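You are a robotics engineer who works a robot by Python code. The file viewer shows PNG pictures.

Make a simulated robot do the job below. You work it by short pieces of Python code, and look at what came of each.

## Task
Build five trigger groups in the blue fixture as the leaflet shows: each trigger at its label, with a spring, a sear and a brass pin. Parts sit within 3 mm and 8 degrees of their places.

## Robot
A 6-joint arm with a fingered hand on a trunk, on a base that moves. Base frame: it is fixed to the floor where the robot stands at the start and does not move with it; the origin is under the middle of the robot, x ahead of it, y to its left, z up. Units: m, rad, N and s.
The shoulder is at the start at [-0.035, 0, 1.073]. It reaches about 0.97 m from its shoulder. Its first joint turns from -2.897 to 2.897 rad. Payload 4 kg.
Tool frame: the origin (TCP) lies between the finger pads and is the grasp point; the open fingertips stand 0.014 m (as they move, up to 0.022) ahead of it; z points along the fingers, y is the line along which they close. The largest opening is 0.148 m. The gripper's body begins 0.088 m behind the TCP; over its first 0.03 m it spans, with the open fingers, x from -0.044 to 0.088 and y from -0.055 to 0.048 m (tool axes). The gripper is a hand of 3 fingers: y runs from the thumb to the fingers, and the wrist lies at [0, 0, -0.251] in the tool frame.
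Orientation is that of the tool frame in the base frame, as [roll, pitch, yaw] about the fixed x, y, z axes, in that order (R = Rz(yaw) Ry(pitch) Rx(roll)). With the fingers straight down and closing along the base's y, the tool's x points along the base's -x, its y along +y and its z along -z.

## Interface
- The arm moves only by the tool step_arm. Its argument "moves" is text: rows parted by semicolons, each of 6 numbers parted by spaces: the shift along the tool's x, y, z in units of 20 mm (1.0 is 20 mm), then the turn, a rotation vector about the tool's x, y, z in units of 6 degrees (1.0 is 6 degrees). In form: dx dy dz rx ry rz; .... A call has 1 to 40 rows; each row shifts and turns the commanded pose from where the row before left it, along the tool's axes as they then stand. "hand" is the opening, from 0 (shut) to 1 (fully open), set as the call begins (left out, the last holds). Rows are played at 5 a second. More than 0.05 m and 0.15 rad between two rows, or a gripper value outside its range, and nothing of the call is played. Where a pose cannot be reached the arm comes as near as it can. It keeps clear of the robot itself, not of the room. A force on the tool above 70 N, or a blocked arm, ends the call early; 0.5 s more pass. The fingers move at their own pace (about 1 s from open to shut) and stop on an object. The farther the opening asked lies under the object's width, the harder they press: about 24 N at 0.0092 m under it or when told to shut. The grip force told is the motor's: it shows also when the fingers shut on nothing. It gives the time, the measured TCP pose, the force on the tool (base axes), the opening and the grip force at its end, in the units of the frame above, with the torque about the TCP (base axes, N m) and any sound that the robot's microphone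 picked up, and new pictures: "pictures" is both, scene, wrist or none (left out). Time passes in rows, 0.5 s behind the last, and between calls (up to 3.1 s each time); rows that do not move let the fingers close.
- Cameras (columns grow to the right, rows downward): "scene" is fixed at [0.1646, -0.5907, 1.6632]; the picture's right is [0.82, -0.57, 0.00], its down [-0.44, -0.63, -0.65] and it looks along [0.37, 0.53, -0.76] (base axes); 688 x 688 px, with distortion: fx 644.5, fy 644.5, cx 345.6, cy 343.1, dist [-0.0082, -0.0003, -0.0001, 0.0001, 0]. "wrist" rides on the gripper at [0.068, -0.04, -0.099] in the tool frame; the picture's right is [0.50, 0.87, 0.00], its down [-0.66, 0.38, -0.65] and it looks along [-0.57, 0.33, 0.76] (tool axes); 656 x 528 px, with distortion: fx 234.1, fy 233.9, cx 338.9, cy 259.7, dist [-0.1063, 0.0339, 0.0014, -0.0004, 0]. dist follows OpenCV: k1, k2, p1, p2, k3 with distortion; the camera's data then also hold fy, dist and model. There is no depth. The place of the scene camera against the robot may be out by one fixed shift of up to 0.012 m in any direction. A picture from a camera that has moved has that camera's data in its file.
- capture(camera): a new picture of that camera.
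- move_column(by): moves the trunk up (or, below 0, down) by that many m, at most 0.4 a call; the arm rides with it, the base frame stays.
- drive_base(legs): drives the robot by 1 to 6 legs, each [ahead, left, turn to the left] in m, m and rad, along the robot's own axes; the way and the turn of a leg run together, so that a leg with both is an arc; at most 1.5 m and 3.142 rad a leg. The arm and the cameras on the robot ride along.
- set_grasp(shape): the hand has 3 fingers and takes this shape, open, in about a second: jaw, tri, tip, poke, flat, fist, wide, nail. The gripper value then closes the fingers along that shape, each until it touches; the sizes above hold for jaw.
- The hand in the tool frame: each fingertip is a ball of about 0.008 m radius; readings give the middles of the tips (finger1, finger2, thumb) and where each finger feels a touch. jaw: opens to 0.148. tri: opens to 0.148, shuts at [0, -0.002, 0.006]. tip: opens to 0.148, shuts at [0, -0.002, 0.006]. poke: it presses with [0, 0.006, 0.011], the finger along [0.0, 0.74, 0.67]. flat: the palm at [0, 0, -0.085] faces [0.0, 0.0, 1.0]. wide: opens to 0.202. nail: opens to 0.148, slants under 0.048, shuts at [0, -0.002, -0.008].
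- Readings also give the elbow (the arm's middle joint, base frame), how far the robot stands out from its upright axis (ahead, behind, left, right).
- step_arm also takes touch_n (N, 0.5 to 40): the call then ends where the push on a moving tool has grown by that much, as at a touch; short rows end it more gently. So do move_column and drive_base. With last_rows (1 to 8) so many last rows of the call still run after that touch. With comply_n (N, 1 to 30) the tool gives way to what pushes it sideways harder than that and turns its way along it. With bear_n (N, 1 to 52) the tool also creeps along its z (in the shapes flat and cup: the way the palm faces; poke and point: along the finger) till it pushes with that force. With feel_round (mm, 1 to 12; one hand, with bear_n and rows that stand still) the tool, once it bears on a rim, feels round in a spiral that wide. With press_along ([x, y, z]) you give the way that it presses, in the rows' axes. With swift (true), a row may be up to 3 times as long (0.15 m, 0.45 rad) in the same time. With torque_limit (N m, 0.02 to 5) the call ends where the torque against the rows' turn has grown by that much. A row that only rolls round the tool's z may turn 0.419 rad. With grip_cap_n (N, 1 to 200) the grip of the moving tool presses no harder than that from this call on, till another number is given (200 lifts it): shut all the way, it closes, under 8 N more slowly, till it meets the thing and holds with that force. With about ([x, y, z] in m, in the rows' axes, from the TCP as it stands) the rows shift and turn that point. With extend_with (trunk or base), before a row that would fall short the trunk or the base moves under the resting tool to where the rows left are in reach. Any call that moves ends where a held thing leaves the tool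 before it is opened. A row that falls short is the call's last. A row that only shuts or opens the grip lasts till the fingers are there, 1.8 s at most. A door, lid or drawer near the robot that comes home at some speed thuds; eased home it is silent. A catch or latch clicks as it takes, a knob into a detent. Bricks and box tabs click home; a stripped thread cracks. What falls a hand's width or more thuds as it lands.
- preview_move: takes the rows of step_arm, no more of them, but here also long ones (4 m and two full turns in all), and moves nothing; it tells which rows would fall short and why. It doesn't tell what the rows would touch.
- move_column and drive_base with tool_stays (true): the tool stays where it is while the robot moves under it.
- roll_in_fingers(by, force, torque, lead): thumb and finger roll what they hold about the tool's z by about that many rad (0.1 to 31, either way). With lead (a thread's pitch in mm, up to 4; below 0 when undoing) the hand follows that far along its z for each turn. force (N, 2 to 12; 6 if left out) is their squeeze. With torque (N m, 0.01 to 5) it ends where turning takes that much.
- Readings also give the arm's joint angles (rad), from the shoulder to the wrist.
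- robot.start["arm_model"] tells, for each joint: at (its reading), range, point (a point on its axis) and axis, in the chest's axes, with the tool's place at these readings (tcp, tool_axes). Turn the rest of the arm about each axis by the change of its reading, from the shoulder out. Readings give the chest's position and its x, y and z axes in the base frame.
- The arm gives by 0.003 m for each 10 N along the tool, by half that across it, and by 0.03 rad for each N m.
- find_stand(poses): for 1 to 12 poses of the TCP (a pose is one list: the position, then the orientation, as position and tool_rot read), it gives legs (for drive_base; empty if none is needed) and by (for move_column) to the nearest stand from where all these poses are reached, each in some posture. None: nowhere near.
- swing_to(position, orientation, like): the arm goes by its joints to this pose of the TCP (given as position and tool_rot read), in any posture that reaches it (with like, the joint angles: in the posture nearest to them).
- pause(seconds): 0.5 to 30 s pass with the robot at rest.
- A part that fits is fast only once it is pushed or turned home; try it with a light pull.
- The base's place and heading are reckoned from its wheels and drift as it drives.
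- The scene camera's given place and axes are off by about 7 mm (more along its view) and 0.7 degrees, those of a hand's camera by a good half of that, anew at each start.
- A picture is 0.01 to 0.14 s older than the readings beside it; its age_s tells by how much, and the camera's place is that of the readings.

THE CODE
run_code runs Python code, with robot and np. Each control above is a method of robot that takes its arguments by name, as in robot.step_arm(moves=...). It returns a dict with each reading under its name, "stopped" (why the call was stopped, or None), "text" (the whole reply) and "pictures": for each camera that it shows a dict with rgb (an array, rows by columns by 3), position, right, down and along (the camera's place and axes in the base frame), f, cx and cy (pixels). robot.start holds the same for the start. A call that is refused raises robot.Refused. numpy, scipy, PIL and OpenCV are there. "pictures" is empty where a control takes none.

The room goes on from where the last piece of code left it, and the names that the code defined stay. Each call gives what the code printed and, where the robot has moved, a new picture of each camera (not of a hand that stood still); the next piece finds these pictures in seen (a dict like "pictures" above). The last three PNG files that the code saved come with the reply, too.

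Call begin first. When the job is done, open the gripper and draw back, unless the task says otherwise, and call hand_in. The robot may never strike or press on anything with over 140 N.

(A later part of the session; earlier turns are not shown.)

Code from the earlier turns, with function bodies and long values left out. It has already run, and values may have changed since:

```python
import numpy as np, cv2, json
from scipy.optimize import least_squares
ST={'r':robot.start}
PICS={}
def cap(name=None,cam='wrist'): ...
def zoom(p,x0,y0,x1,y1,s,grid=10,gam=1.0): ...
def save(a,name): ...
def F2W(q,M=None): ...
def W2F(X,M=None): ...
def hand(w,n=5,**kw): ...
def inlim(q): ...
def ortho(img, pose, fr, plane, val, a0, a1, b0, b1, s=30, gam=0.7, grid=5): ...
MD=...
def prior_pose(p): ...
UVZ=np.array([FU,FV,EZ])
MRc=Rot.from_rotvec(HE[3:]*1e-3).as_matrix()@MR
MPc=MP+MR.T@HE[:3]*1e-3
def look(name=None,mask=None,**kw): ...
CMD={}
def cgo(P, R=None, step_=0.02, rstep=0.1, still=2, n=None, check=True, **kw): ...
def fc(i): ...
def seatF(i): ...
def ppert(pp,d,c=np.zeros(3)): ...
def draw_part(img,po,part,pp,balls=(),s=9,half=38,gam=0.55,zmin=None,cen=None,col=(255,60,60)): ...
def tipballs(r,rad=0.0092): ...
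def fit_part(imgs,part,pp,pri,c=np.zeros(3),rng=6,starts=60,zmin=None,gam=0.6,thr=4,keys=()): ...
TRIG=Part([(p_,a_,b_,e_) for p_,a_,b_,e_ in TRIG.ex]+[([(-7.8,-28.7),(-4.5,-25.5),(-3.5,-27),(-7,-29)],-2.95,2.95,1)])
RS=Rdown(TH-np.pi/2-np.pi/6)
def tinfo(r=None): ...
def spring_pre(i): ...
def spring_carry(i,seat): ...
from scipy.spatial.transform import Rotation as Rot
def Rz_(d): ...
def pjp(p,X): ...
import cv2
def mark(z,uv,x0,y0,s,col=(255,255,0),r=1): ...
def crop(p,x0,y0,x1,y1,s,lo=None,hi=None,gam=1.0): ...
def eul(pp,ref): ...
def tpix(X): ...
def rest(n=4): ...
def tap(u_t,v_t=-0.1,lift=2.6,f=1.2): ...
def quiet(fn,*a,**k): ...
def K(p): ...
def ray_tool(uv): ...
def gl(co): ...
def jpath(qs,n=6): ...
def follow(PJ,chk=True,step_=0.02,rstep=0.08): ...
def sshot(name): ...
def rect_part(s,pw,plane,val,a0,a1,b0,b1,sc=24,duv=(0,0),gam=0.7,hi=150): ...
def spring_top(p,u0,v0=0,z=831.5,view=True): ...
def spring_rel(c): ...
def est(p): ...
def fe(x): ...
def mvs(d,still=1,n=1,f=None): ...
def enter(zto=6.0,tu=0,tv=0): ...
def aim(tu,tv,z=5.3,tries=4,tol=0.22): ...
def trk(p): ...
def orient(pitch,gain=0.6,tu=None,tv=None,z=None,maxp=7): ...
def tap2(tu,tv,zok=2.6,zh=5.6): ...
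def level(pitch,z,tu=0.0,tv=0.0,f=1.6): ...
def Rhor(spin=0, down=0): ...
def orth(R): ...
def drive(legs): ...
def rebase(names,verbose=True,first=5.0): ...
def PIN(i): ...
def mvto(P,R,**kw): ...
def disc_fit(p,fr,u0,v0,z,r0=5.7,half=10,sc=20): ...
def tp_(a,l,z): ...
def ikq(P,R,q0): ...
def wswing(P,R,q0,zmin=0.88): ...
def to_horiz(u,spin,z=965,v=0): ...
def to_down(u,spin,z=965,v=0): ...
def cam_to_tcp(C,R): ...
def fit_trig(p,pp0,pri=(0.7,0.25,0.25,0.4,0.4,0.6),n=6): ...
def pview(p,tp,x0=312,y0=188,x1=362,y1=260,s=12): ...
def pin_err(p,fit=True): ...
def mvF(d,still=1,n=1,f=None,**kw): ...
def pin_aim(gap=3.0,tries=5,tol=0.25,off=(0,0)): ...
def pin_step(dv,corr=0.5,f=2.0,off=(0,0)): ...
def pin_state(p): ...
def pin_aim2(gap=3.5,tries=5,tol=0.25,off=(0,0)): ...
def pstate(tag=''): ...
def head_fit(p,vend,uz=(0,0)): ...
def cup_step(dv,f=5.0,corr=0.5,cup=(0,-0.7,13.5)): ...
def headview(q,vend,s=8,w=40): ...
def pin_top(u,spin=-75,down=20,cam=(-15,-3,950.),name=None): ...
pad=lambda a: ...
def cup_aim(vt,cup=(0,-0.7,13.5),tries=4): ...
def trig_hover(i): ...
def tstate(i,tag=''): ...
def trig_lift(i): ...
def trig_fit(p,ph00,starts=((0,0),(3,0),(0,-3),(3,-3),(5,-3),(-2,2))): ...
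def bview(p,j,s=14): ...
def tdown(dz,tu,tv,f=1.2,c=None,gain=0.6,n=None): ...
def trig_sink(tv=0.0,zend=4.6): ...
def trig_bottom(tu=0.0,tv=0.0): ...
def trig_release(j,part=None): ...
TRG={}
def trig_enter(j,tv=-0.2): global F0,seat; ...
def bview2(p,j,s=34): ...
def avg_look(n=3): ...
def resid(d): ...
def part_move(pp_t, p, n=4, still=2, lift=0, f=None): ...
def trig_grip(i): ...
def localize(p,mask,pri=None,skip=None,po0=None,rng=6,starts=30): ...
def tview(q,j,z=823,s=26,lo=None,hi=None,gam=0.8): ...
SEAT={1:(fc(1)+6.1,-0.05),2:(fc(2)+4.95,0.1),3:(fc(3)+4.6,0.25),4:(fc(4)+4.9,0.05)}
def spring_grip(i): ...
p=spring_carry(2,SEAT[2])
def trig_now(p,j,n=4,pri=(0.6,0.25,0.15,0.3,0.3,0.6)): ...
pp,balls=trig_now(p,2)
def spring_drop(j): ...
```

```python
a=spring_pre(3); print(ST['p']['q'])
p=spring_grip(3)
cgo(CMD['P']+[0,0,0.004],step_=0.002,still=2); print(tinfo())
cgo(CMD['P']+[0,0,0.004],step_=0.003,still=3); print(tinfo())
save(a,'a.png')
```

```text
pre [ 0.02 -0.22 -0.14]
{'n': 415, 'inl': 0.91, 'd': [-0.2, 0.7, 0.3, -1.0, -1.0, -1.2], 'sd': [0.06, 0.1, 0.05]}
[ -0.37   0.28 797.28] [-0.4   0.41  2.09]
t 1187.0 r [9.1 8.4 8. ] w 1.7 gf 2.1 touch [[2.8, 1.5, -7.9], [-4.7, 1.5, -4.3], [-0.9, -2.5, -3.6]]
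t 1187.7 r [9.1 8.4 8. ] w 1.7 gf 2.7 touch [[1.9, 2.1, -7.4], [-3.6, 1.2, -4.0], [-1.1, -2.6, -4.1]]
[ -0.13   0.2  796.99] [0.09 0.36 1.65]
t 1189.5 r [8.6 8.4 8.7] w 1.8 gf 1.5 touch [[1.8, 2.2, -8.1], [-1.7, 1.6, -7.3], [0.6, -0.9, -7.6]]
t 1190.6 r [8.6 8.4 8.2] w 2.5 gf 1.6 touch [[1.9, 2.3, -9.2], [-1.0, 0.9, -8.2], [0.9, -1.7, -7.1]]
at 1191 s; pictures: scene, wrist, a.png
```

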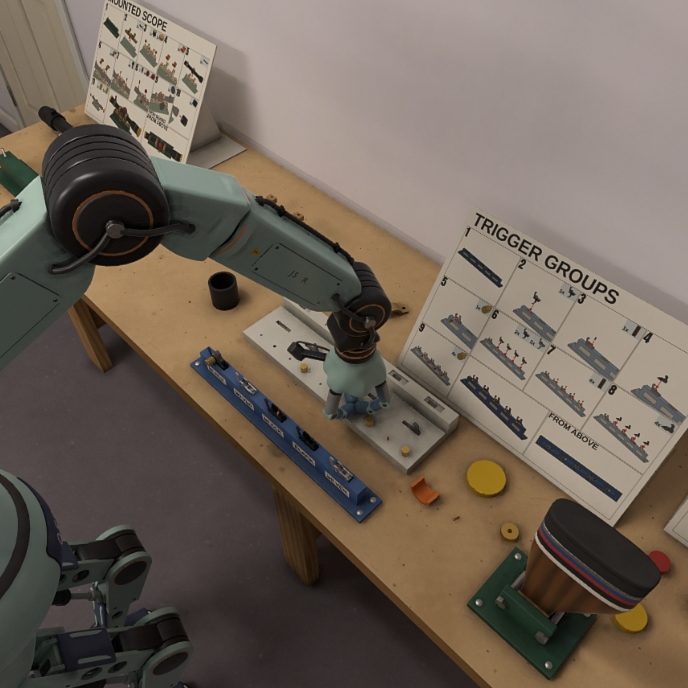

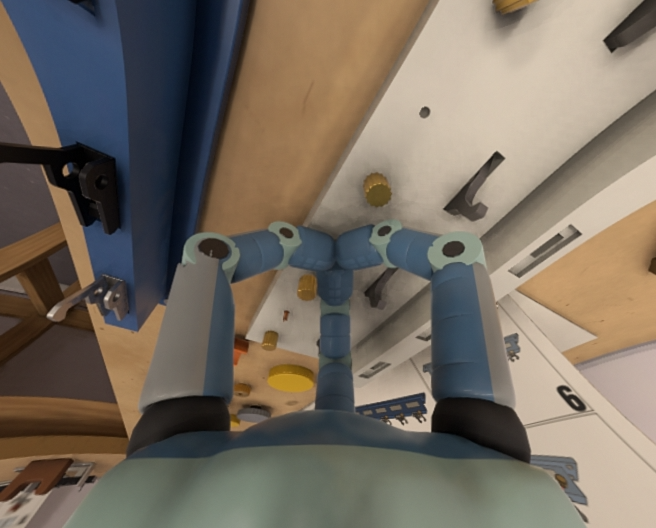

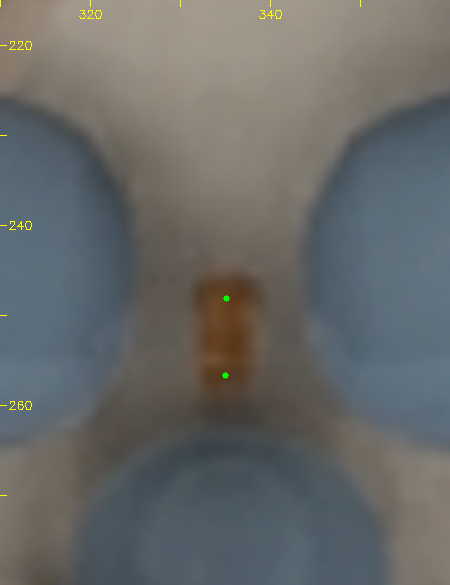

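```python
p=spring_carry(3,SEAT[3]); print(p['q'],p.get('uscan'),rest(3))
pp,balls=trig_now(p,3)
save(draw_part(p['rgb'],p['pose'],TRIG,pp,balls,s=10,half=40,zmin=0.5,gam=0.5),'a.png')
```

```text
t 1192.1 r [8.6 8.4 8.2] w 2.5 gf 2.3 touch [[2.1, 2.3, -8.7], [-1.1, 1.0, -8.4], [0.0, -2.4, -6.6]]
t 1195.1 r [8.8 7.8 8.2] w 1.0 gf 1.5 touch [[1.7, 1.7, -8.4], [-0.9, 0.6, -7.4], [-0.2, -0.7, -6.5]]
[ 0.55 -0.03 -0.46]
  e [ 0.16 -0.17 -0.23] [ 2.9  3.7 -0.5] 0.95 [-0.12, -0.12, 0.05]
t 1198.3 r [9.2 7.1 8.2] w 1.2 gf 1.8 touch [[2.4, 0.7, -8.9], [-0.7, 1.0, -8.1], [1.1, -1.7, -7.4]]
{'n': 409, 'inl': 0.95, 'd': [-0.1, 0.2, 0.5, 0.1, -0.0, 0.2], 'sd': [0.12, 0.3, 0.19]} (np.float64(0.1), np.float64(22.1), np.float64(21.8)) [-0.05  0.05  0.04]
trigger now [-0.23 -0.   -0.29] [-0.3  0.2  0.1] 0.54 237
at 1199 s; pictures: scene, wrist, a.png
```

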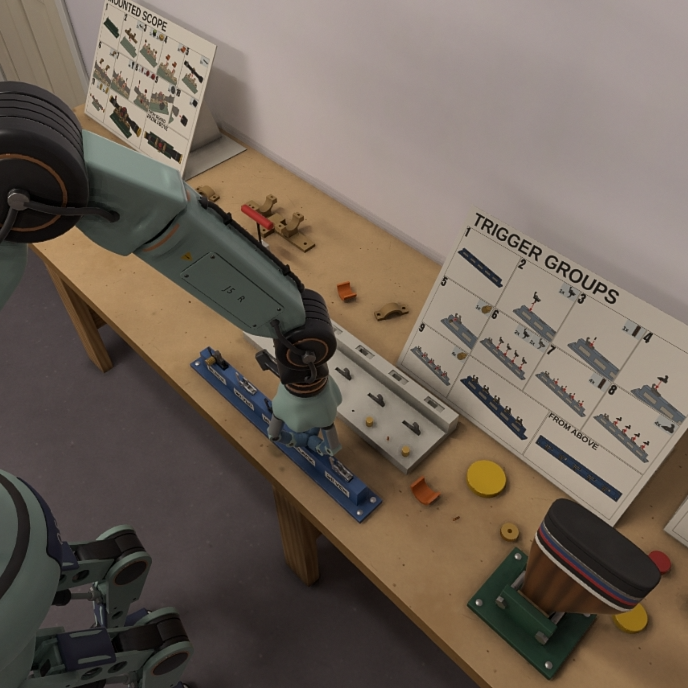

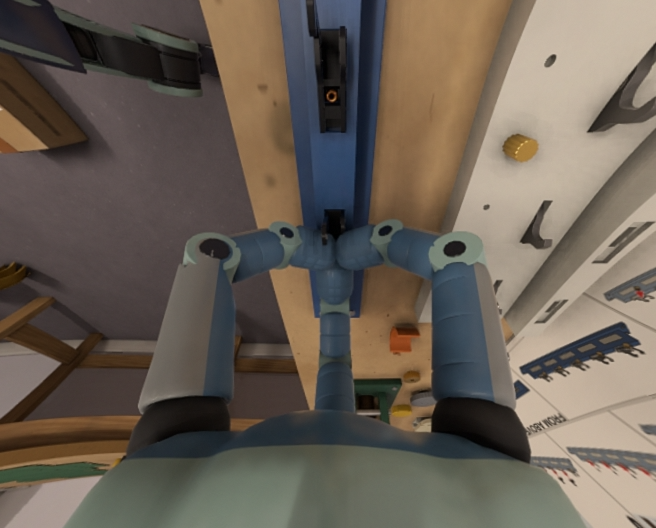

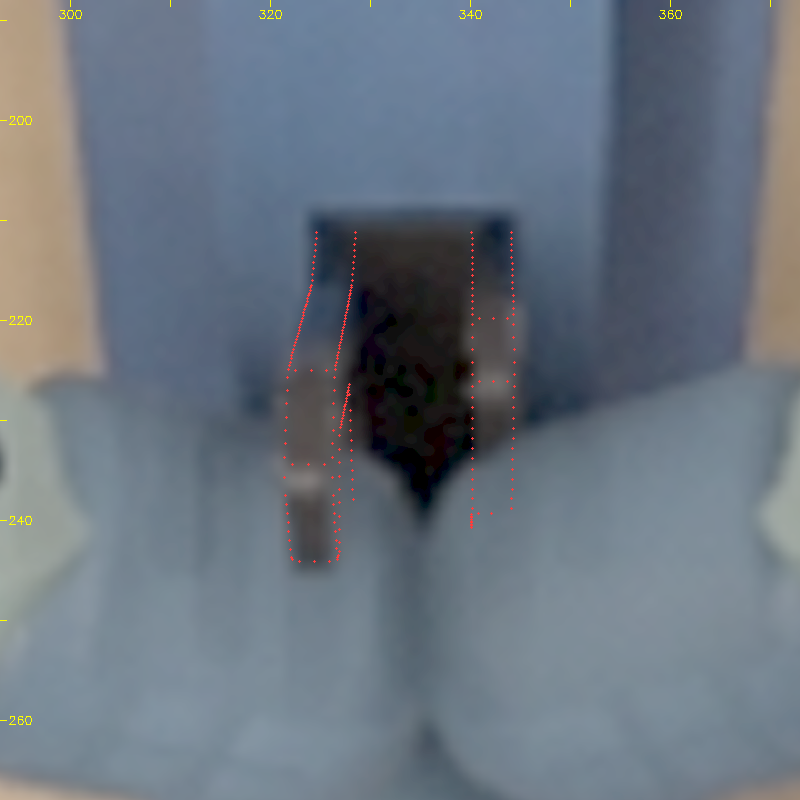

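```python
def spring_off(n=4):
    A=[];B=[]
    for k in range(n):
        hand(0.0,1); t=np.array(ST['r']['fingertips'])*1000; A.append(t[:,:2].sum(0)*2/3)
        tt=ST['r'].get('touch')
        if tt and all(x is not None for x in tt): B.append(np.mean(tt,0)[:2]*1000)
    a=np.mean(A,0); b=np.mean(B,0) if B else a; print('tips',a.round(2),'touch',b.round(2)); return np.r_[(a+b)/2,0]
def spring_fine(j,pp):
    o=spring_off(); 
    tgt=F2W((*(0.5*(np.array(SEAT[j])+W2F(pp[0]@np.array([6.,0,4])/1000+pp[1])[:2])),833.3))
    for k in range(5):
        p=look(); e=UVZ@(tgt-p['tool'][0]-p['tool'][1]@o/1000)*1000; print('  err',e.round(2))
        if abs(e[0])<0.55 and abs(e[1])<0.45 and abs(e[2])<0.8: break
        mvF(e*np.array([0.7,0.7,0.5]),still=2)
    return p
p=spring_fine(3,pp); print(tinfo(),rest(2))
```

```text
tips [-0.33  1.07] touch [-0.37  0.13]
  err [-0.84 -0.41  0.2 ]
  err [-0.31  0.26 -0.02]
t 1201.1 r [9.2 8.8 8.2] w 1.0 gf 2.2 touch [[2.8, 2.0, -6.6], [-1.8, 0.0, -6.3], [-0.1, -2.9, -4.7]] [ 0.27 -0.2   0.39]
at 1202 s; pictures: scene, wrist
```

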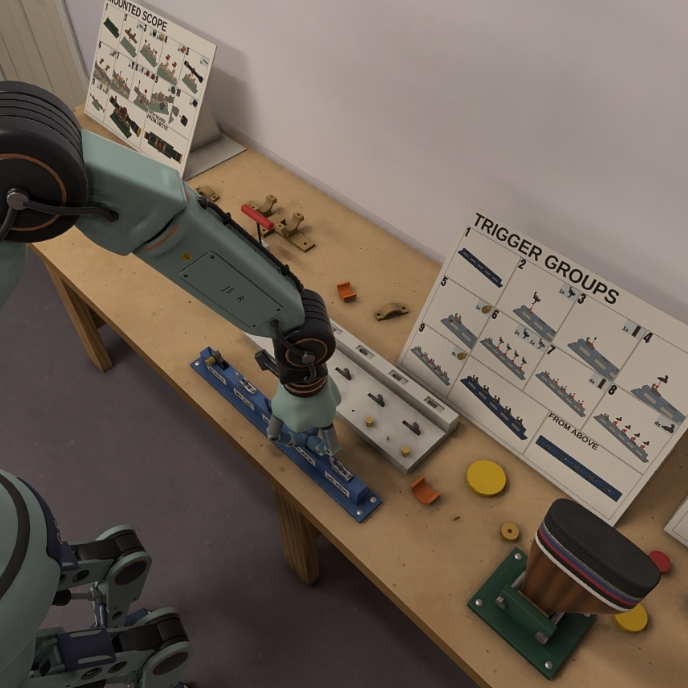

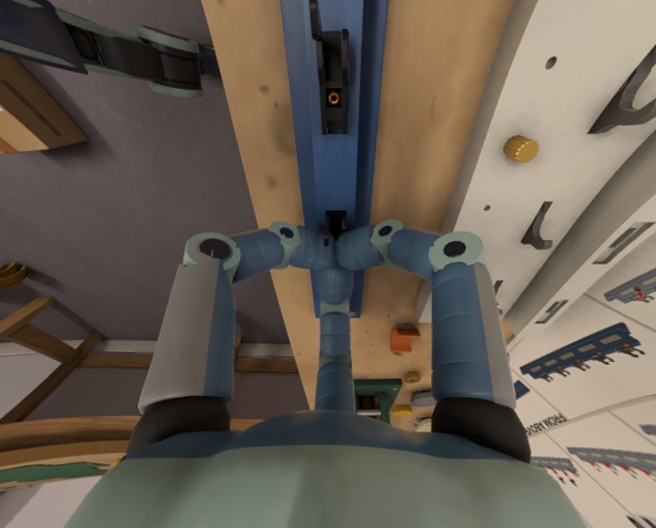

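```python
save(spring_drop(3),'a.png')
```

```text
t 1203.0 r [11.1 10.3 11.1] w 6.5 gf 0.2 touch None
at 1206 s; pictures: scene, wrist, a.png
```

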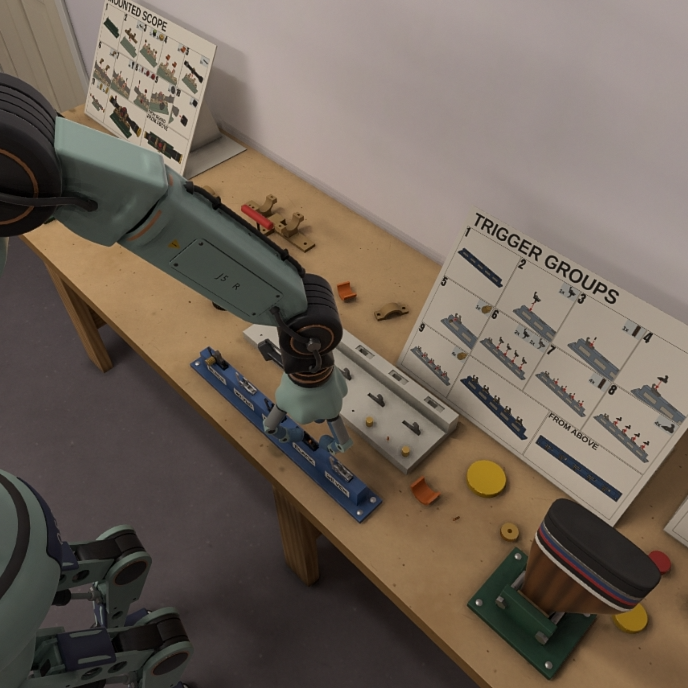

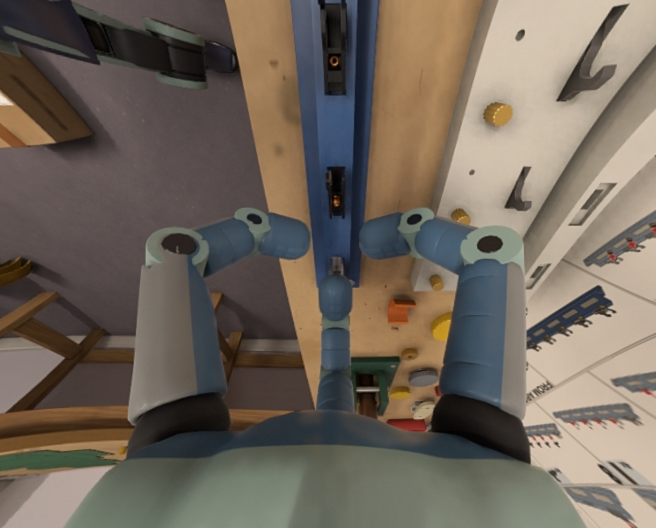

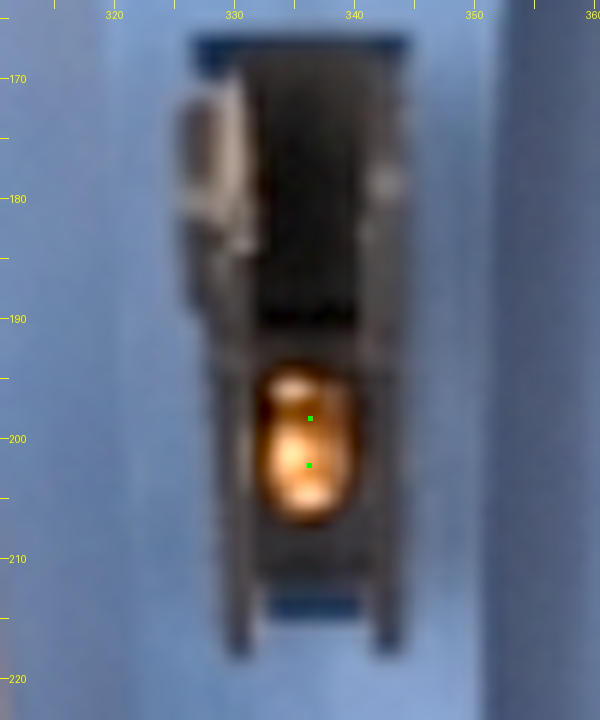

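```python
a=spring_pre(4); print(ST['p']['q'])
p=spring_grip(4)
cgo(CMD['P']+[0,0,0.004],step_=0.002,still=2); print(tinfo())
cgo(CMD['P']+[0,0,0.004],step_=0.003,still=3); print(tinfo())
save(a,'a.png')
```

```text
pre [-0.01 -0.27  0.04]
{'n': 305, 'inl': 0.87, 'd': [-1.6, 0.6, -0.3, 0.7, 0.0, -0.5], 'sd': [0.07, 0.18, 0.06]}
[  0.1   -0.4  797.55] [-0.03 -0.16  1.52]
t 1220.7 r [9.9 8.8 7.7] w 0.7 gf 1.9 touch [[2.7, 2.6, -6.7], [-2.0, 1.9, -7.7], [-0.1, -2.6, -6.2]]
t 1221.4 r [9.9 8.8 7.7] w 0.7 gf 2.0 touch [[3.0, 1.8, -6.7], [-1.7, 2.3, -7.3], [0.2, -2.0, -7.0]]
[  0.06  -0.39 797.24] [ 0.04 -0.22  0.84]
t 1223.2 r [9.9 8.8 7.7] w 0.7 gf 1.7 touch [[2.4, 1.6, -9.0], [-0.9, 1.5, -8.3], [0.3, -1.5, -8.2]]
t 1224.3 r [9.9 8.8 7.7] w 0.7 gf 1.8 touch [[2.1, 1.7, -7.4], [-1.2, 2.8, -8.2], [-0.5, -0.7, -8.0]]
at 1224 s; pictures: scene, wrist, a.png
```

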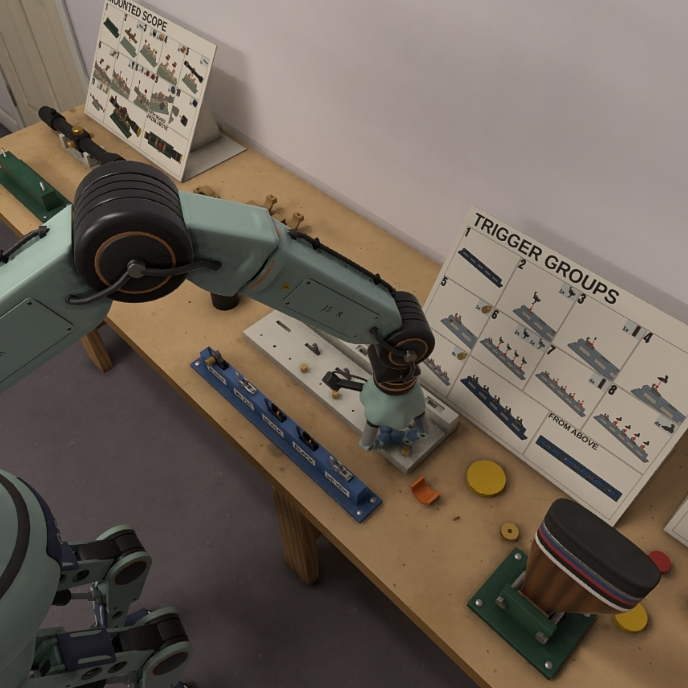

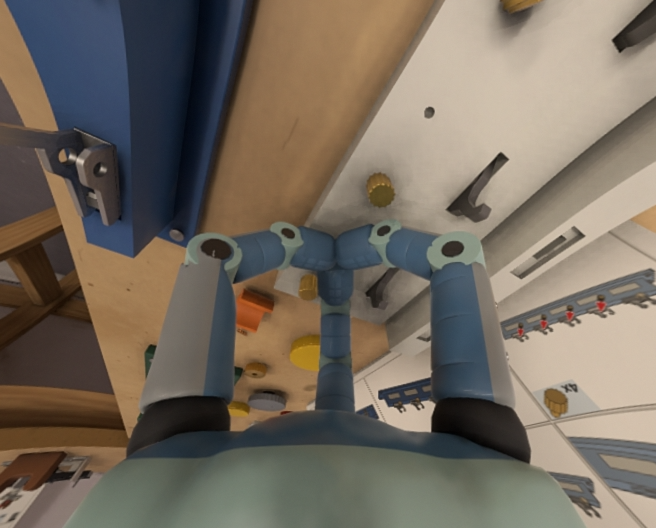

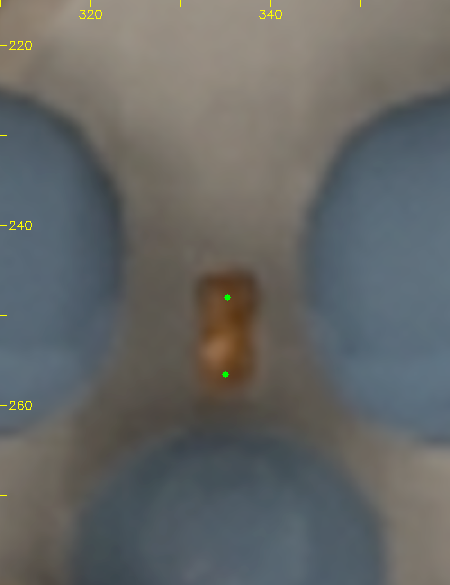

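```python
p=spring_carry(4,SEAT[4]); print(p['q'],p.get('uscan'),rest(3))
pp,balls=trig_now(p,4)
save(draw_part(p['rgb'],p['pose'],TRIG,pp,balls,s=10,half=40,zmin=0.5,gam=0.7),'a.png')
p=spring_fine(4,pp); print(tinfo(),rest(2))
```

```text
t 1225.6 r [9.9 8.8 7.7] w 0.7 gf 1.8 touch [[1.6, 2.3, -8.5], [-1.4, 2.4, -8.1], [0.3, -0.5, -8.5]]
t 1228.7 r [9.9 8.8 7.7] w 0.7 gf 2.1 touch [[2.1, 1.6, -8.8], [-1.2, 1.7, -8.4], [-0.3, -1.4, -8.2]]
[-0.06  0.07  0.12]
  e [ 0.13  0.2  -0.12] [-3.3  0.5  2.3] 0.97 [-0.16, 0.33, -0.36]
t 1231.9 r [9.9 8.8 7.7] w 0.7 gf 1.7 touch [[2.0, 2.0, -8.7], [-0.9, 2.7, -8.3], [0.3, -0.7, -7.7]]
{'n': 302, 'inl': 0.97, 'd': [-0.0, -0.0, 0.0, -0.1, -0.1, -0.2], 'sd': [0.11, 0.23, 0.15], 'shift': np.float64(0.5)} (np.float64(0.5), np.float64(29.5), np.float64(20.8)) [0.1  0.   0.14]
trigger now [ 0.08 -0.06 -0.01] [0.8 0.  0.2] 0.46 215
tips [0.6  0.53] touch [0.26 0.98]
  err [ 0.34 -1.01  0.17]
  err [ 0.34 -1.01  0.16]
  err [0.   0.32 0.24]
t 1235.4 r [9.9 8.8 7.7] w 0.7 gf 1.4 touch [[4.3, 1.4, -5.9], [-1.0, 1.5, -8.0], [0.4, -0.4, -8.4]] [0.27 0.13 0.29]
at 1236 s; pictures: scene, wrist, a.png
```

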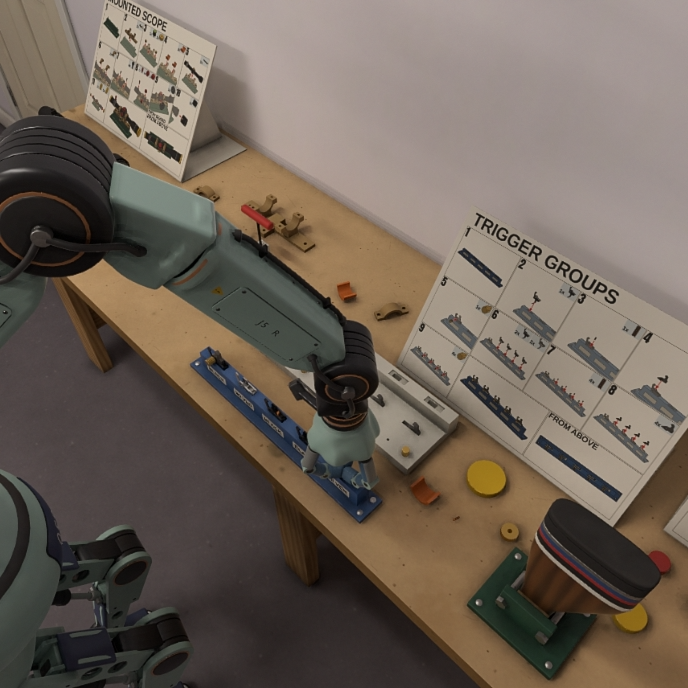

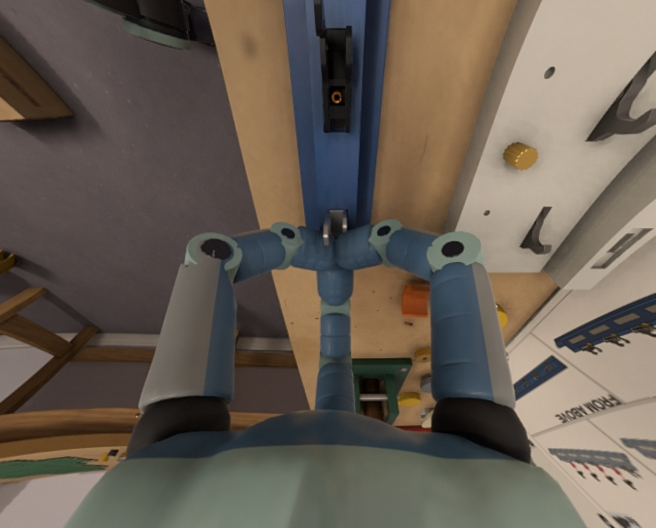

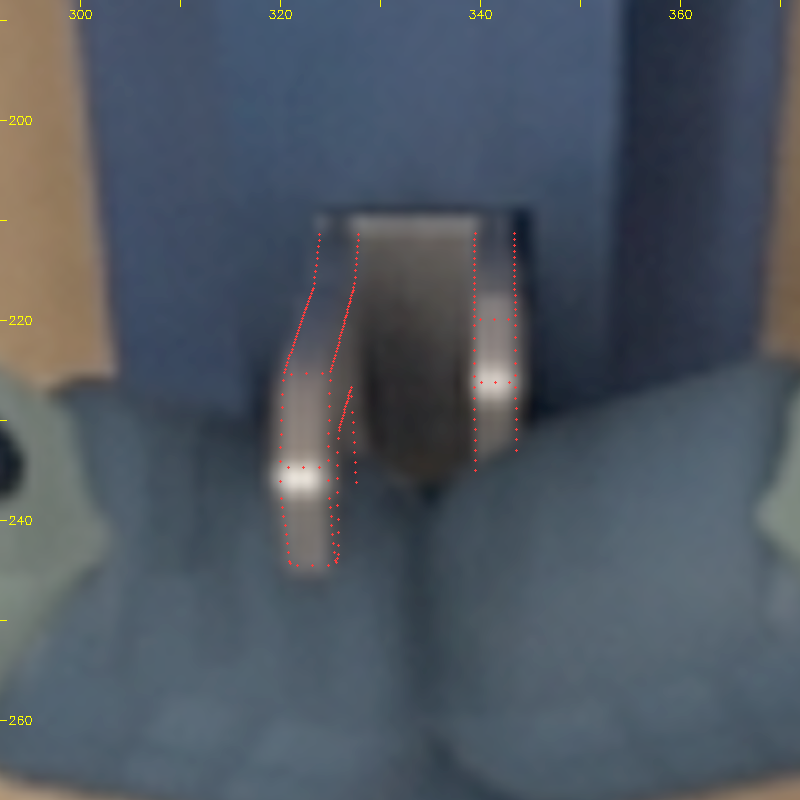

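```python
save(spring_drop(4),'a.png')
cgo(np.r_[CMD['P'][:2],0.885],still=0)
Pv=F2W((305,75,840)); print(Pv)
cgo(F2W((300,80,885)),RS,still=0); cgo(F2W((310,83,830)),RS,still=3); p=avg_look(3); PICS['ds1']=p; print(p['q'],W2F(p['tool'][0]))
save(ortho(p['rgb'],p['pose'],F2W,'z',780.3,270,335,55,110,14,0.7),'b.png')
```

```text
t 1237.4 r [11.3 11.  10. ] w 6.1 gf 0.1 touch [[11.2, 0.8, -1.3], None, None]
[ 0.5261 -0.35    0.84  ]
Traceback (most recent call last):
  File "code31", line 4, in look
    p=cap(name);localize(p,MASK_G if mask is None else mask,**kw);ST['p']=p;p['r']=ST['r'];return p
                ~~~~~~~~^^^^^^^^^^^^^^^^^^^^^^^^^^^^^^^^^^^^^^^^^
  File "code234", line 4, in localize
    out=localize0(p,mask,pri,skip,po0,rng,starts)
  File "code30", line 39, in localize
    po=perturb(po0,d);X,D=model_pts(po,mask,skip);uv,nr,off,wt=edge_cands(p['rgb'],po,X,D,r_)
                                                               ~~~~~~~~~~^^^^^^^^^^^^^^^^^^^^
  File "code30", line 8, in edge_cands
    prof=prof+cv2.remap(f,np.ascontiguousarray(q[...,0]),np.ascontiguousarray(q[...,1]),cv2.INTER_LANCZOS4,borderMode=cv2.BORDER_REPLICATE)/3
              ~~~~~~~~~^^^^^^^^^^^^^^^^^^^^^^^^^^^^^^^^^^^^^^^^^^^^^^^^^^^^^^^^^^^^^^^^^^^^^^^^^^^^^^^^^^^^^^^^^^^^^^^^^^^^^^^^^^^^^^^^^^^^
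cv2.error: OpenCV(4.12.0) /io/opencv/modules/imgproc/src/imgwarp.cpp:1703: error: (-215:Assertion failed) !_map1.empty() in function 'remap'
at 1244 s; pictures: scene, wrist, a.png
```

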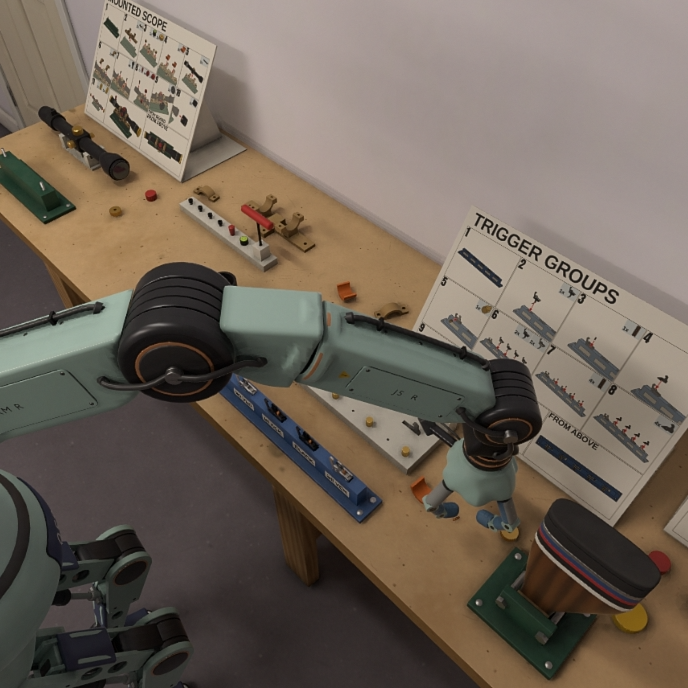

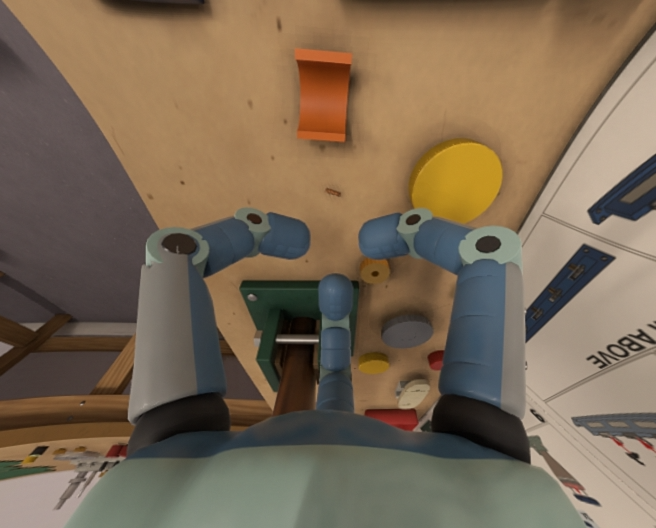

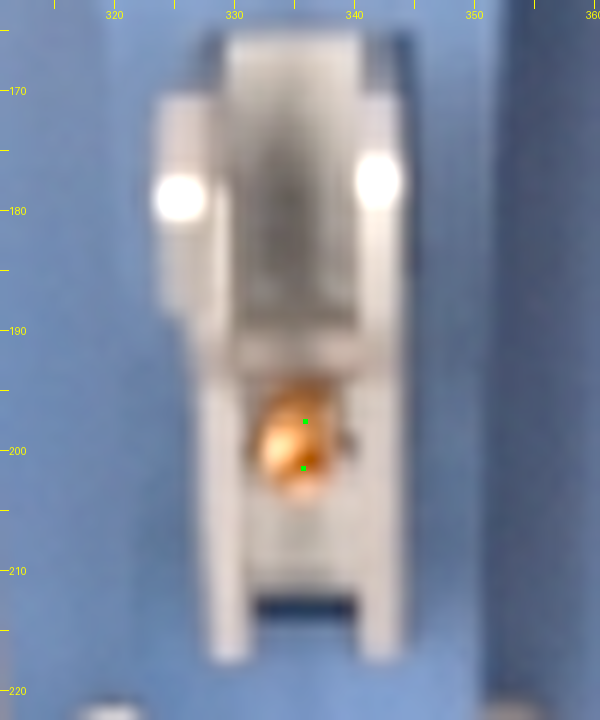

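```python
def lookfk(name=None,n=1):
    p=cap(name)
    if n>1: p['rgb']=np.clip(np.mean([p['rgb'].astype(np.float32)]+[cap()['rgb'].astype(np.float32) for _ in range(n-1)],0)+0.5,0,255).astype(np.uint8)
    po=prior_pose(p); p['pose']=po; Rt=po[0].T@MRc; p['tool']=(po[1]-Rt@MPc,Rt); p['r']=ST['r']; return p
p=lookfk('ds1',3); print(W2F(p['tool'][0]))
save(ortho(p['rgb'],p['pose'],F2W,'z',780.3,280,325,62,102,20,0.7),'b.png')
def tool_ray_plane(uv,x=0.009):
    s=least_squares(lambda q:(tpix(np.array([[x,q[0],q[1]]]))[0]-np.array(uv)),[-0.03,-0.02]); return (s.x*1000).round(1)
for nm,pts in {'nail':[(285,231),(212,246),(178,425)],'tip':[(310,241),(248,259),(178,425)],'tip13':[(296,235),(226,253)]}.items():
    print(nm,[tool_ray_plane(q).tolist() for q in pts])
save(np.vstack([crop(PICS['nail0.00'],130,200,360,330,5,gam=0.7),crop(PICS['tip0.00'],130,200,360,330,5,gam=0.7)]),'a.png')
```

```text
[308.1955  84.6046 831.308 ]
nail [[-29.9, -13.6], [-51.8, -38.3], [-39.3, -88.1]]
tip [[-17.8, -13.0], [-39.3, -37.8], [-39.3, -88.1]]
tip13 [[-24.7, -13.1], [-46.7, -38.9]]
at 1244 s; pictures: b.png, a.png
```

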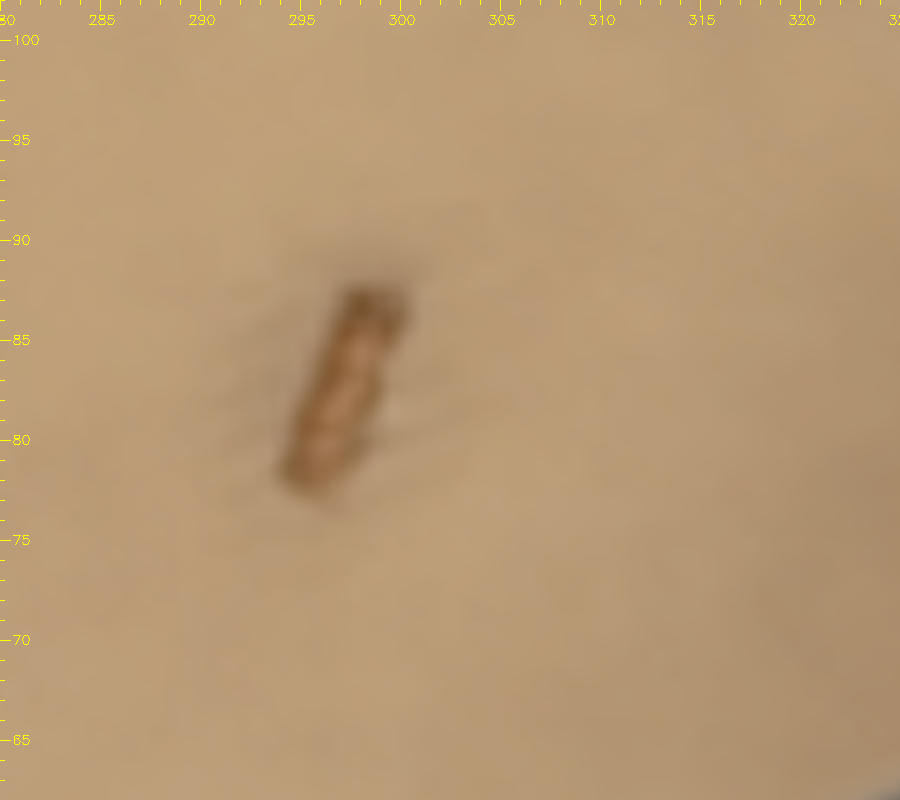

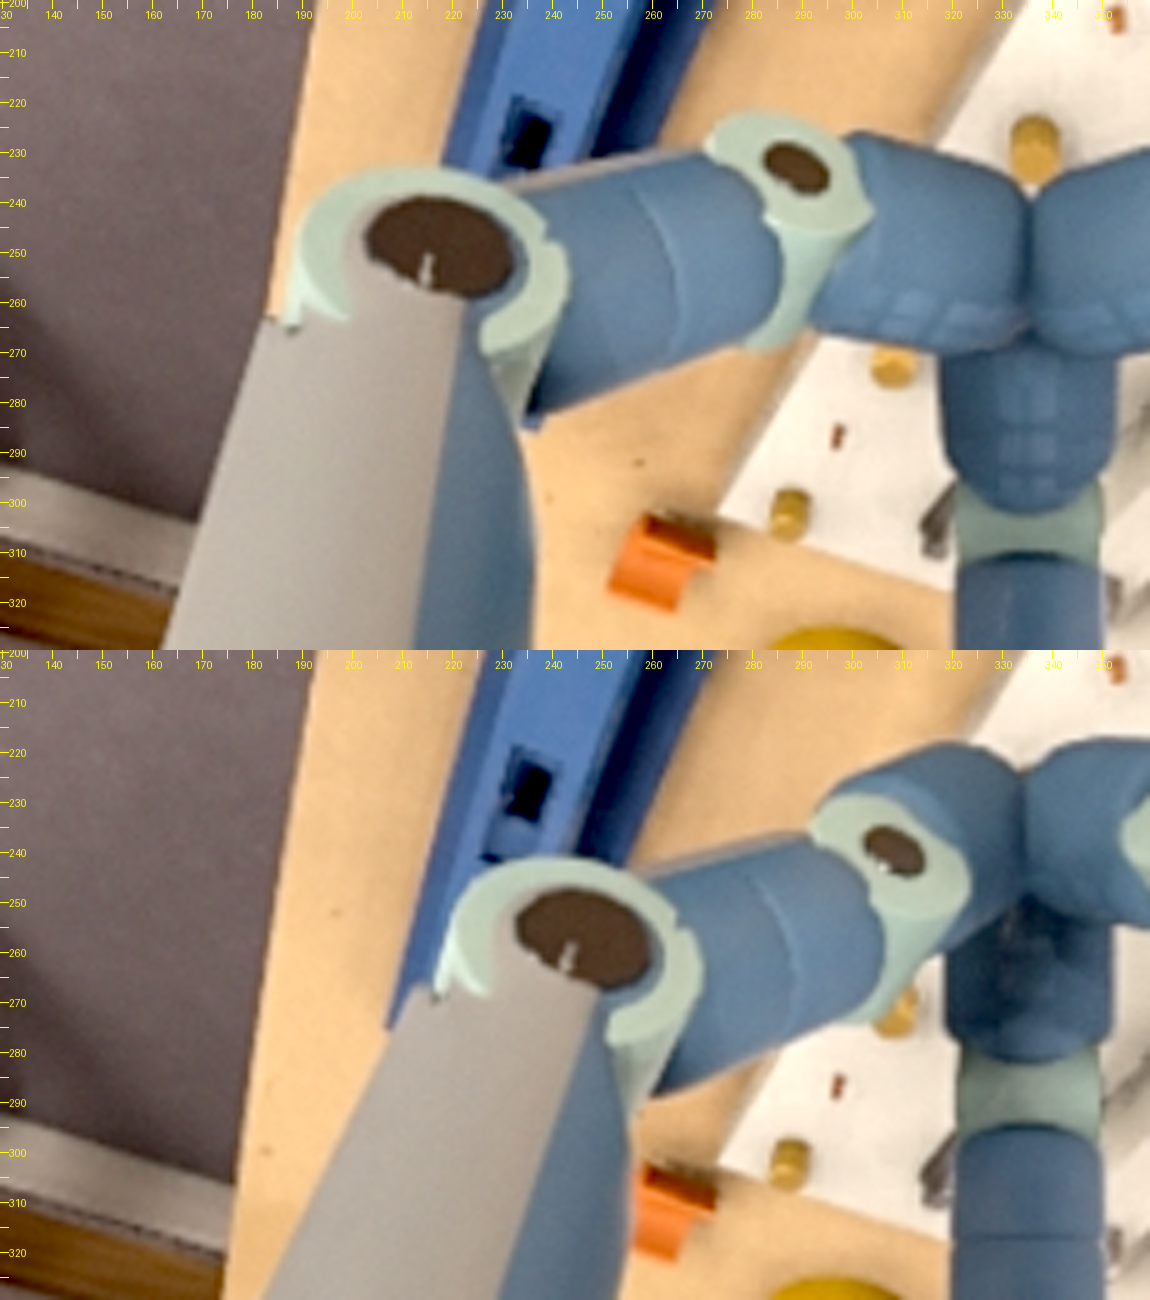

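```python
def trace(poses,q0=None,verbose=True):
    q=np.array(q0 if q0 is not None else ST['r']['joint angles'],float); ok=True
    for (P0_,R0_),(P1_,R1_) in zip(poses[:-1],poses[1:]):
        rv=Rot.from_matrix(R1_@R0_.T).as_rotvec(); n=max(2,int(np.linalg.norm(rv)/0.08),int(np.linalg.norm(P1_-P0_)/0.02)); m5=9
        for t in np.linspace(0,1,n+1)[1:]:
            q,e=ikq(P0_+(P1_-P0_)*t,Rot.from_rotvec(rv*t).as_matrix()@R0_,q); m5=min(m5,abs(q[5])); ok&=bool(inlim(q)) and e<1e-4
        if verbose: print(W2F(P1_).round(0),q.round(2),'min|q6|',round(m5,2),ok)
    return q,ok
for u,yaw in ((175,0),(175,-20),(108,0)):
    print('u',u,'yaw',yaw)
    Y=Rz_(yaw)
    trace([(CMD['P'],CMD['R']),(F2W((297,85,800)),orth(Rhor(-161,90))),(F2W((u,0,900)),Y@orth(Rhor(180,90))),(F2W((u,0,900)),Y@orth(Rhor(180,50))),(F2W((u,-5,880)),Y@orth(Rhor(180,10))),(F2W((u,-14,831)),Y@orth(Rhor(180,10)))])
```

```text
u 175 yaw 0
[297.  85. 800.] [ 0.53  0.98  0.    0.99  0.1   1.03 -1.48] min|q6| 1.03 True
[175.  -0. 900.] [ 0.48  0.46  0.    1.7   0.11  0.83 -1.77] min|q6| 0.83 True
[175.  -0. 900.] [ 0.71  0.38  0.    2.15  1.63  0.62 -3.38] min|q6| 0.5 False
[175.  -5. 880.] [ 0.85  0.81  0.    2.23  2.11  1.51 -4.13] min|q6| 0.71 False
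[175. -14. 831.] [ 0.85  0.95  0.    2.17  2.11  1.55 -4.2 ] min|q6| 1.53 False
u 175 yaw -20
[297.  85. 800.] [ 0.53  0.98  0.    0.99  0.1   1.03 -1.48] min|q6| 1.03 True
[175.  -0. 900.] [ 0.48  0.46  0.    1.7   0.11  0.83 -1.42] min|q6| 0.83 True
[175.  -0. 900.] [ 0.6   0.31  0.    2.26  2.18  0.42 -3.54] min|q6| 0.28 False
[175.  -5. 880.] [ 0.67  0.78  0.    2.41  2.64  1.61 -4.18] min|q6| 0.55 False
[175. -14. 831.] [ 0.67  0.94  0.    2.34  2.63  1.69 -4.23] min|q6| 1.65 False
u 108 yaw 0
[297.  85. 800.] [ 0.53  0.98  0.    0.99  0.1   1.03 -1.48] min|q6| 1.03 True
[108.  -0. 900.] [ 0.37  0.38  0.    1.85  0.09  0.76 -1.65] min|q6| 0.76 True
[108.  -0. 900.] [ 0.59  0.29  0.    2.31  1.85  0.57 -3.52] min|q6| 0.4 False
[108.  -5. 880.] [ 0.74  0.79  0.    2.39  2.22  1.59 -4.25] min|q6| 0.68 False
[108. -14. 831.] [ 0.75  0.95  0.    2.33  2.21  1.64 -4.33] min|q6| 1.62 False
at 1244 s; pictures: none, as the robot has not moved
```

```python
cgo(F2W((297,85,868)),RS,still=0)
r=robot.set_grasp(shape='tip'); ST['r']=r; hand(0.10,5)
def lying(p,c0,z=780.33,half=11,sc=20):
    a=ortho(p['rgb'],p['pose'],F2W,'z',z,c0[0]-half,c0[0]+half,c0[1]-half,c0[1]+half,sc,1.0); f=cv2.GaussianBlur(a.astype(np.float32),(0,0),3)
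    wood=(f[...,0]>f[...,2]*1.15); y=f[...,2]/(f[...,0]+8)   # copper is poorer in blue than the wood
    bg=np.median(y[wood]); lo=np.percentile(y[wood],1.5); m=((y<(bg+lo)/2)&wood).astype(np.uint8); m[:30]=0; m[:,:40]=0
    m=cv2.morphologyEx(m,cv2.MORPH_CLOSE,np.ones((15,15)))
    n,lab,st,ce=cv2.connectedComponentsWithStats(m); k=1+np.argmax(st[1:,4]); pts=np.argwhere(lab==k)[:,::-1].astype(np.float32)
    hull=cv2.convexHull(pts); M=cv2.moments(hull); c=np.array([M['m10'],M['m01']])/M['m00']
    ang=-0.5*np.arctan2(2*M['mu11'],M['mu20']-M['mu02']); d=np.array([np.cos(ang),-np.sin(ang)]); t=(pts-c)@d/sc; w=(pts-c)@[d[1],-d[0]]/sc
    img=(np.clip(a/np.percentile(a,98),0,1)**0.8*255).astype(np.uint8).copy(); cv2.polylines(img,[hull.astype(np.int32)],True,(0,255,0),1)
    return np.array([c0[0]-half+c[0]/sc,c0[1]+half-c[1]/sc]),np.degrees(ang)%180,t.max()-t.min(),w.max()-w.min(),img
c,ang,L,Wd,img=lying(PICS['ds1'],(297,82.5)); print(c,ang,L,Wd)
spin=90-(ang+180); print(spin)
RD=orth(Rhor(spin,90)); dB=np.array([np.cos(np.radians(ang+180)),np.sin(np.radians(ang+180))])
tc_=c-7.3*dB
cgo(F2W((*tc_,845)),RD,still=0); cgo(F2W((*tc_,808)),RD,still=3,step_=0.01)
p=lookfk('ds2',3); c,ang,L,Wd,img2=lying(p,c); print(c,ang,L,Wd,W2F(p['tool'][0]))
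save(np.hstack([img,img2]),'a.png')
```

```text
[297.1115  82.4547] 68.6720232898546 10.879073771646038 3.692295763986637
-158.6720232898546
[298.3746  81.5307] 70.16362650797014 11.612093744238024 3.3339968854218016 [298.7866  89.2622 808.7538]
at 1254 s; pictures: scene, wrist, a.png
```

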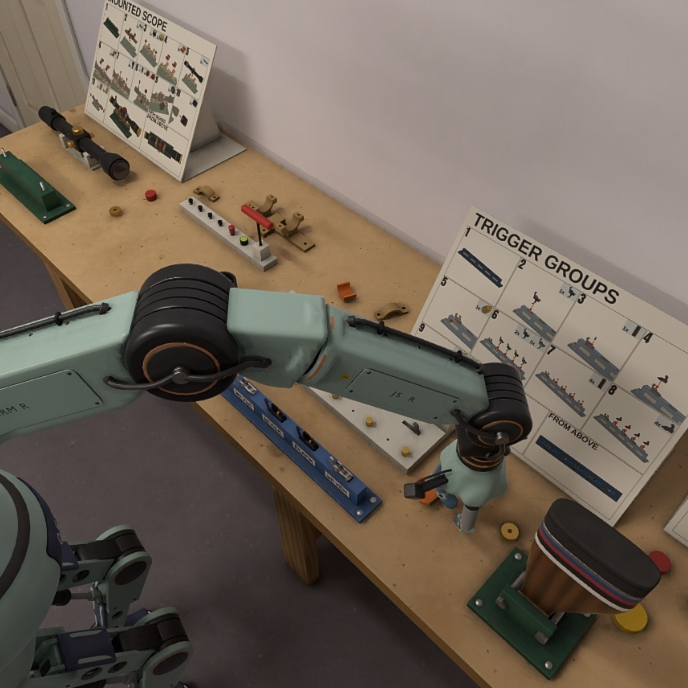

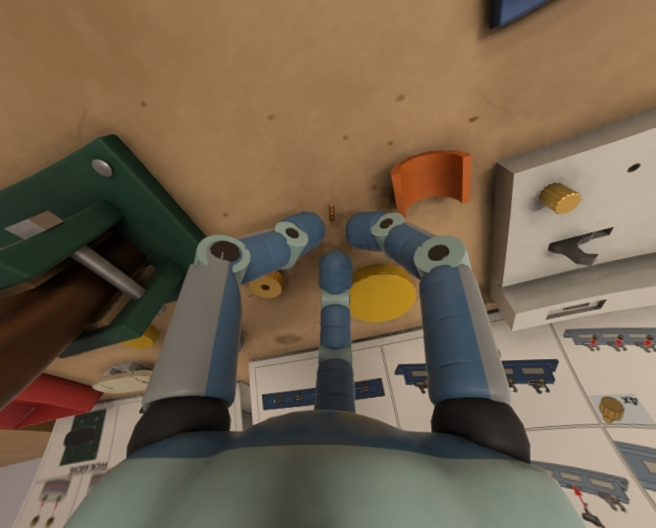

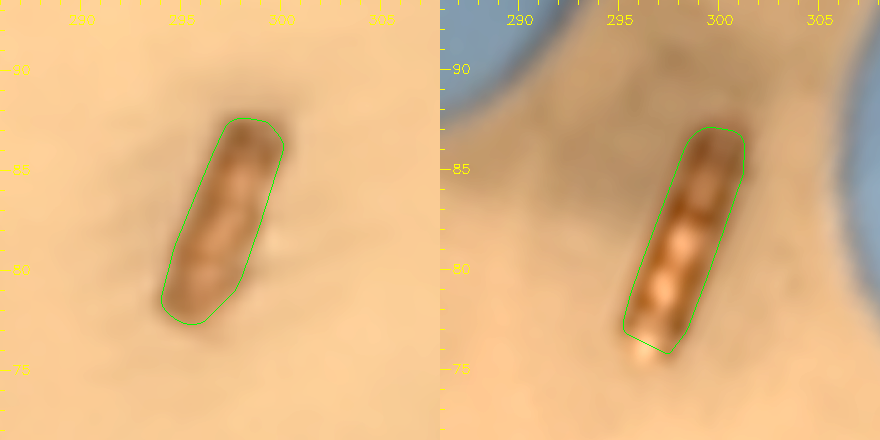

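```python
camd3=np.array([0.866,-0.5,0]); lat3=np.array([0.5,0.866,0])
def lying_err(c0,off=7.3,n=2):
    p=lookfk(None,n); c,ang,L,Wd,img=lying(p,c0); T=p['tool']; x=(F2W((*c,780.33))-T[0])@T[1]*1000
    e=T[1]@((x@camd3-off)*camd3+(x@lat3)*lat3); e=UVZ@e
    print('spring',c.round(2),round(ang,1),'L',round(L,1),'tool: axial %.2f lat %.2f'%(x@camd3,x@lat3),'TCPz',W2F(T[0])[2].round(2)); return p,c,e,img
RD=orth(Rhor(90-(69.5+180),90)); CMD['R']=CMD['R']
p,c,e,img=lying_err(c)
cgo(CMD['P']+(np.r_[e[:2],-10.5])@UVZ/1000,RD,still=2,step_=0.004)
for k in range(4):
    p,c,e,img=lying_err(c)
    if np.abs(e[:2]).max()<0.45: break
    mvF((e[0]*0.7,e[1]*0.7,0),still=2)
print(rest(3))
for k in range(6):
    ok=mvF((0,0,-1.0),n=2,still=1,f=1.5); fo=rest(2); print(ok,fo,W2F(lookfk()['tool'][0]).round(2))
    if not ok or fo[2]>1.0: break
p,c,e,img=lying_err(c); save(np.hstack([img,cv2.resize(crop(p,310,195,360,245,9,gam=0.8),(440,440))]),'a.png'); print(tinfo())
```

```text
spring [298.39  81.54] 70.2 L 11.8 tool: axial 7.22 lat -2.38 TCPz 808.75
spring [297.53  81.12] 69.6 L 11.4 tool: axial 7.57 lat -0.27 TCPz 796.55
[-0.05  0.18  0.14]
True [-0.14 -0.06  0.11] [299.97  88.4  796.77]
True [ 0.02 -0.23 -0.15] [300.71  88.41 795.72]
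True [ 0.16 -0.15  0.02] [300.25  88.87 795.08]
False [-0.04 -0.1  -0.03] [300.34  88.74 794.67]
spring [297.2   81.16] 69.7 L 11.5 tool: axial 8.14 lat 0.29 TCPz 794.67
t 1262.0 r [16.2 14.6 15.3] w 14.6 gf 0.1 touch None
at 1262 s; pictures: scene, wrist, a.png
```

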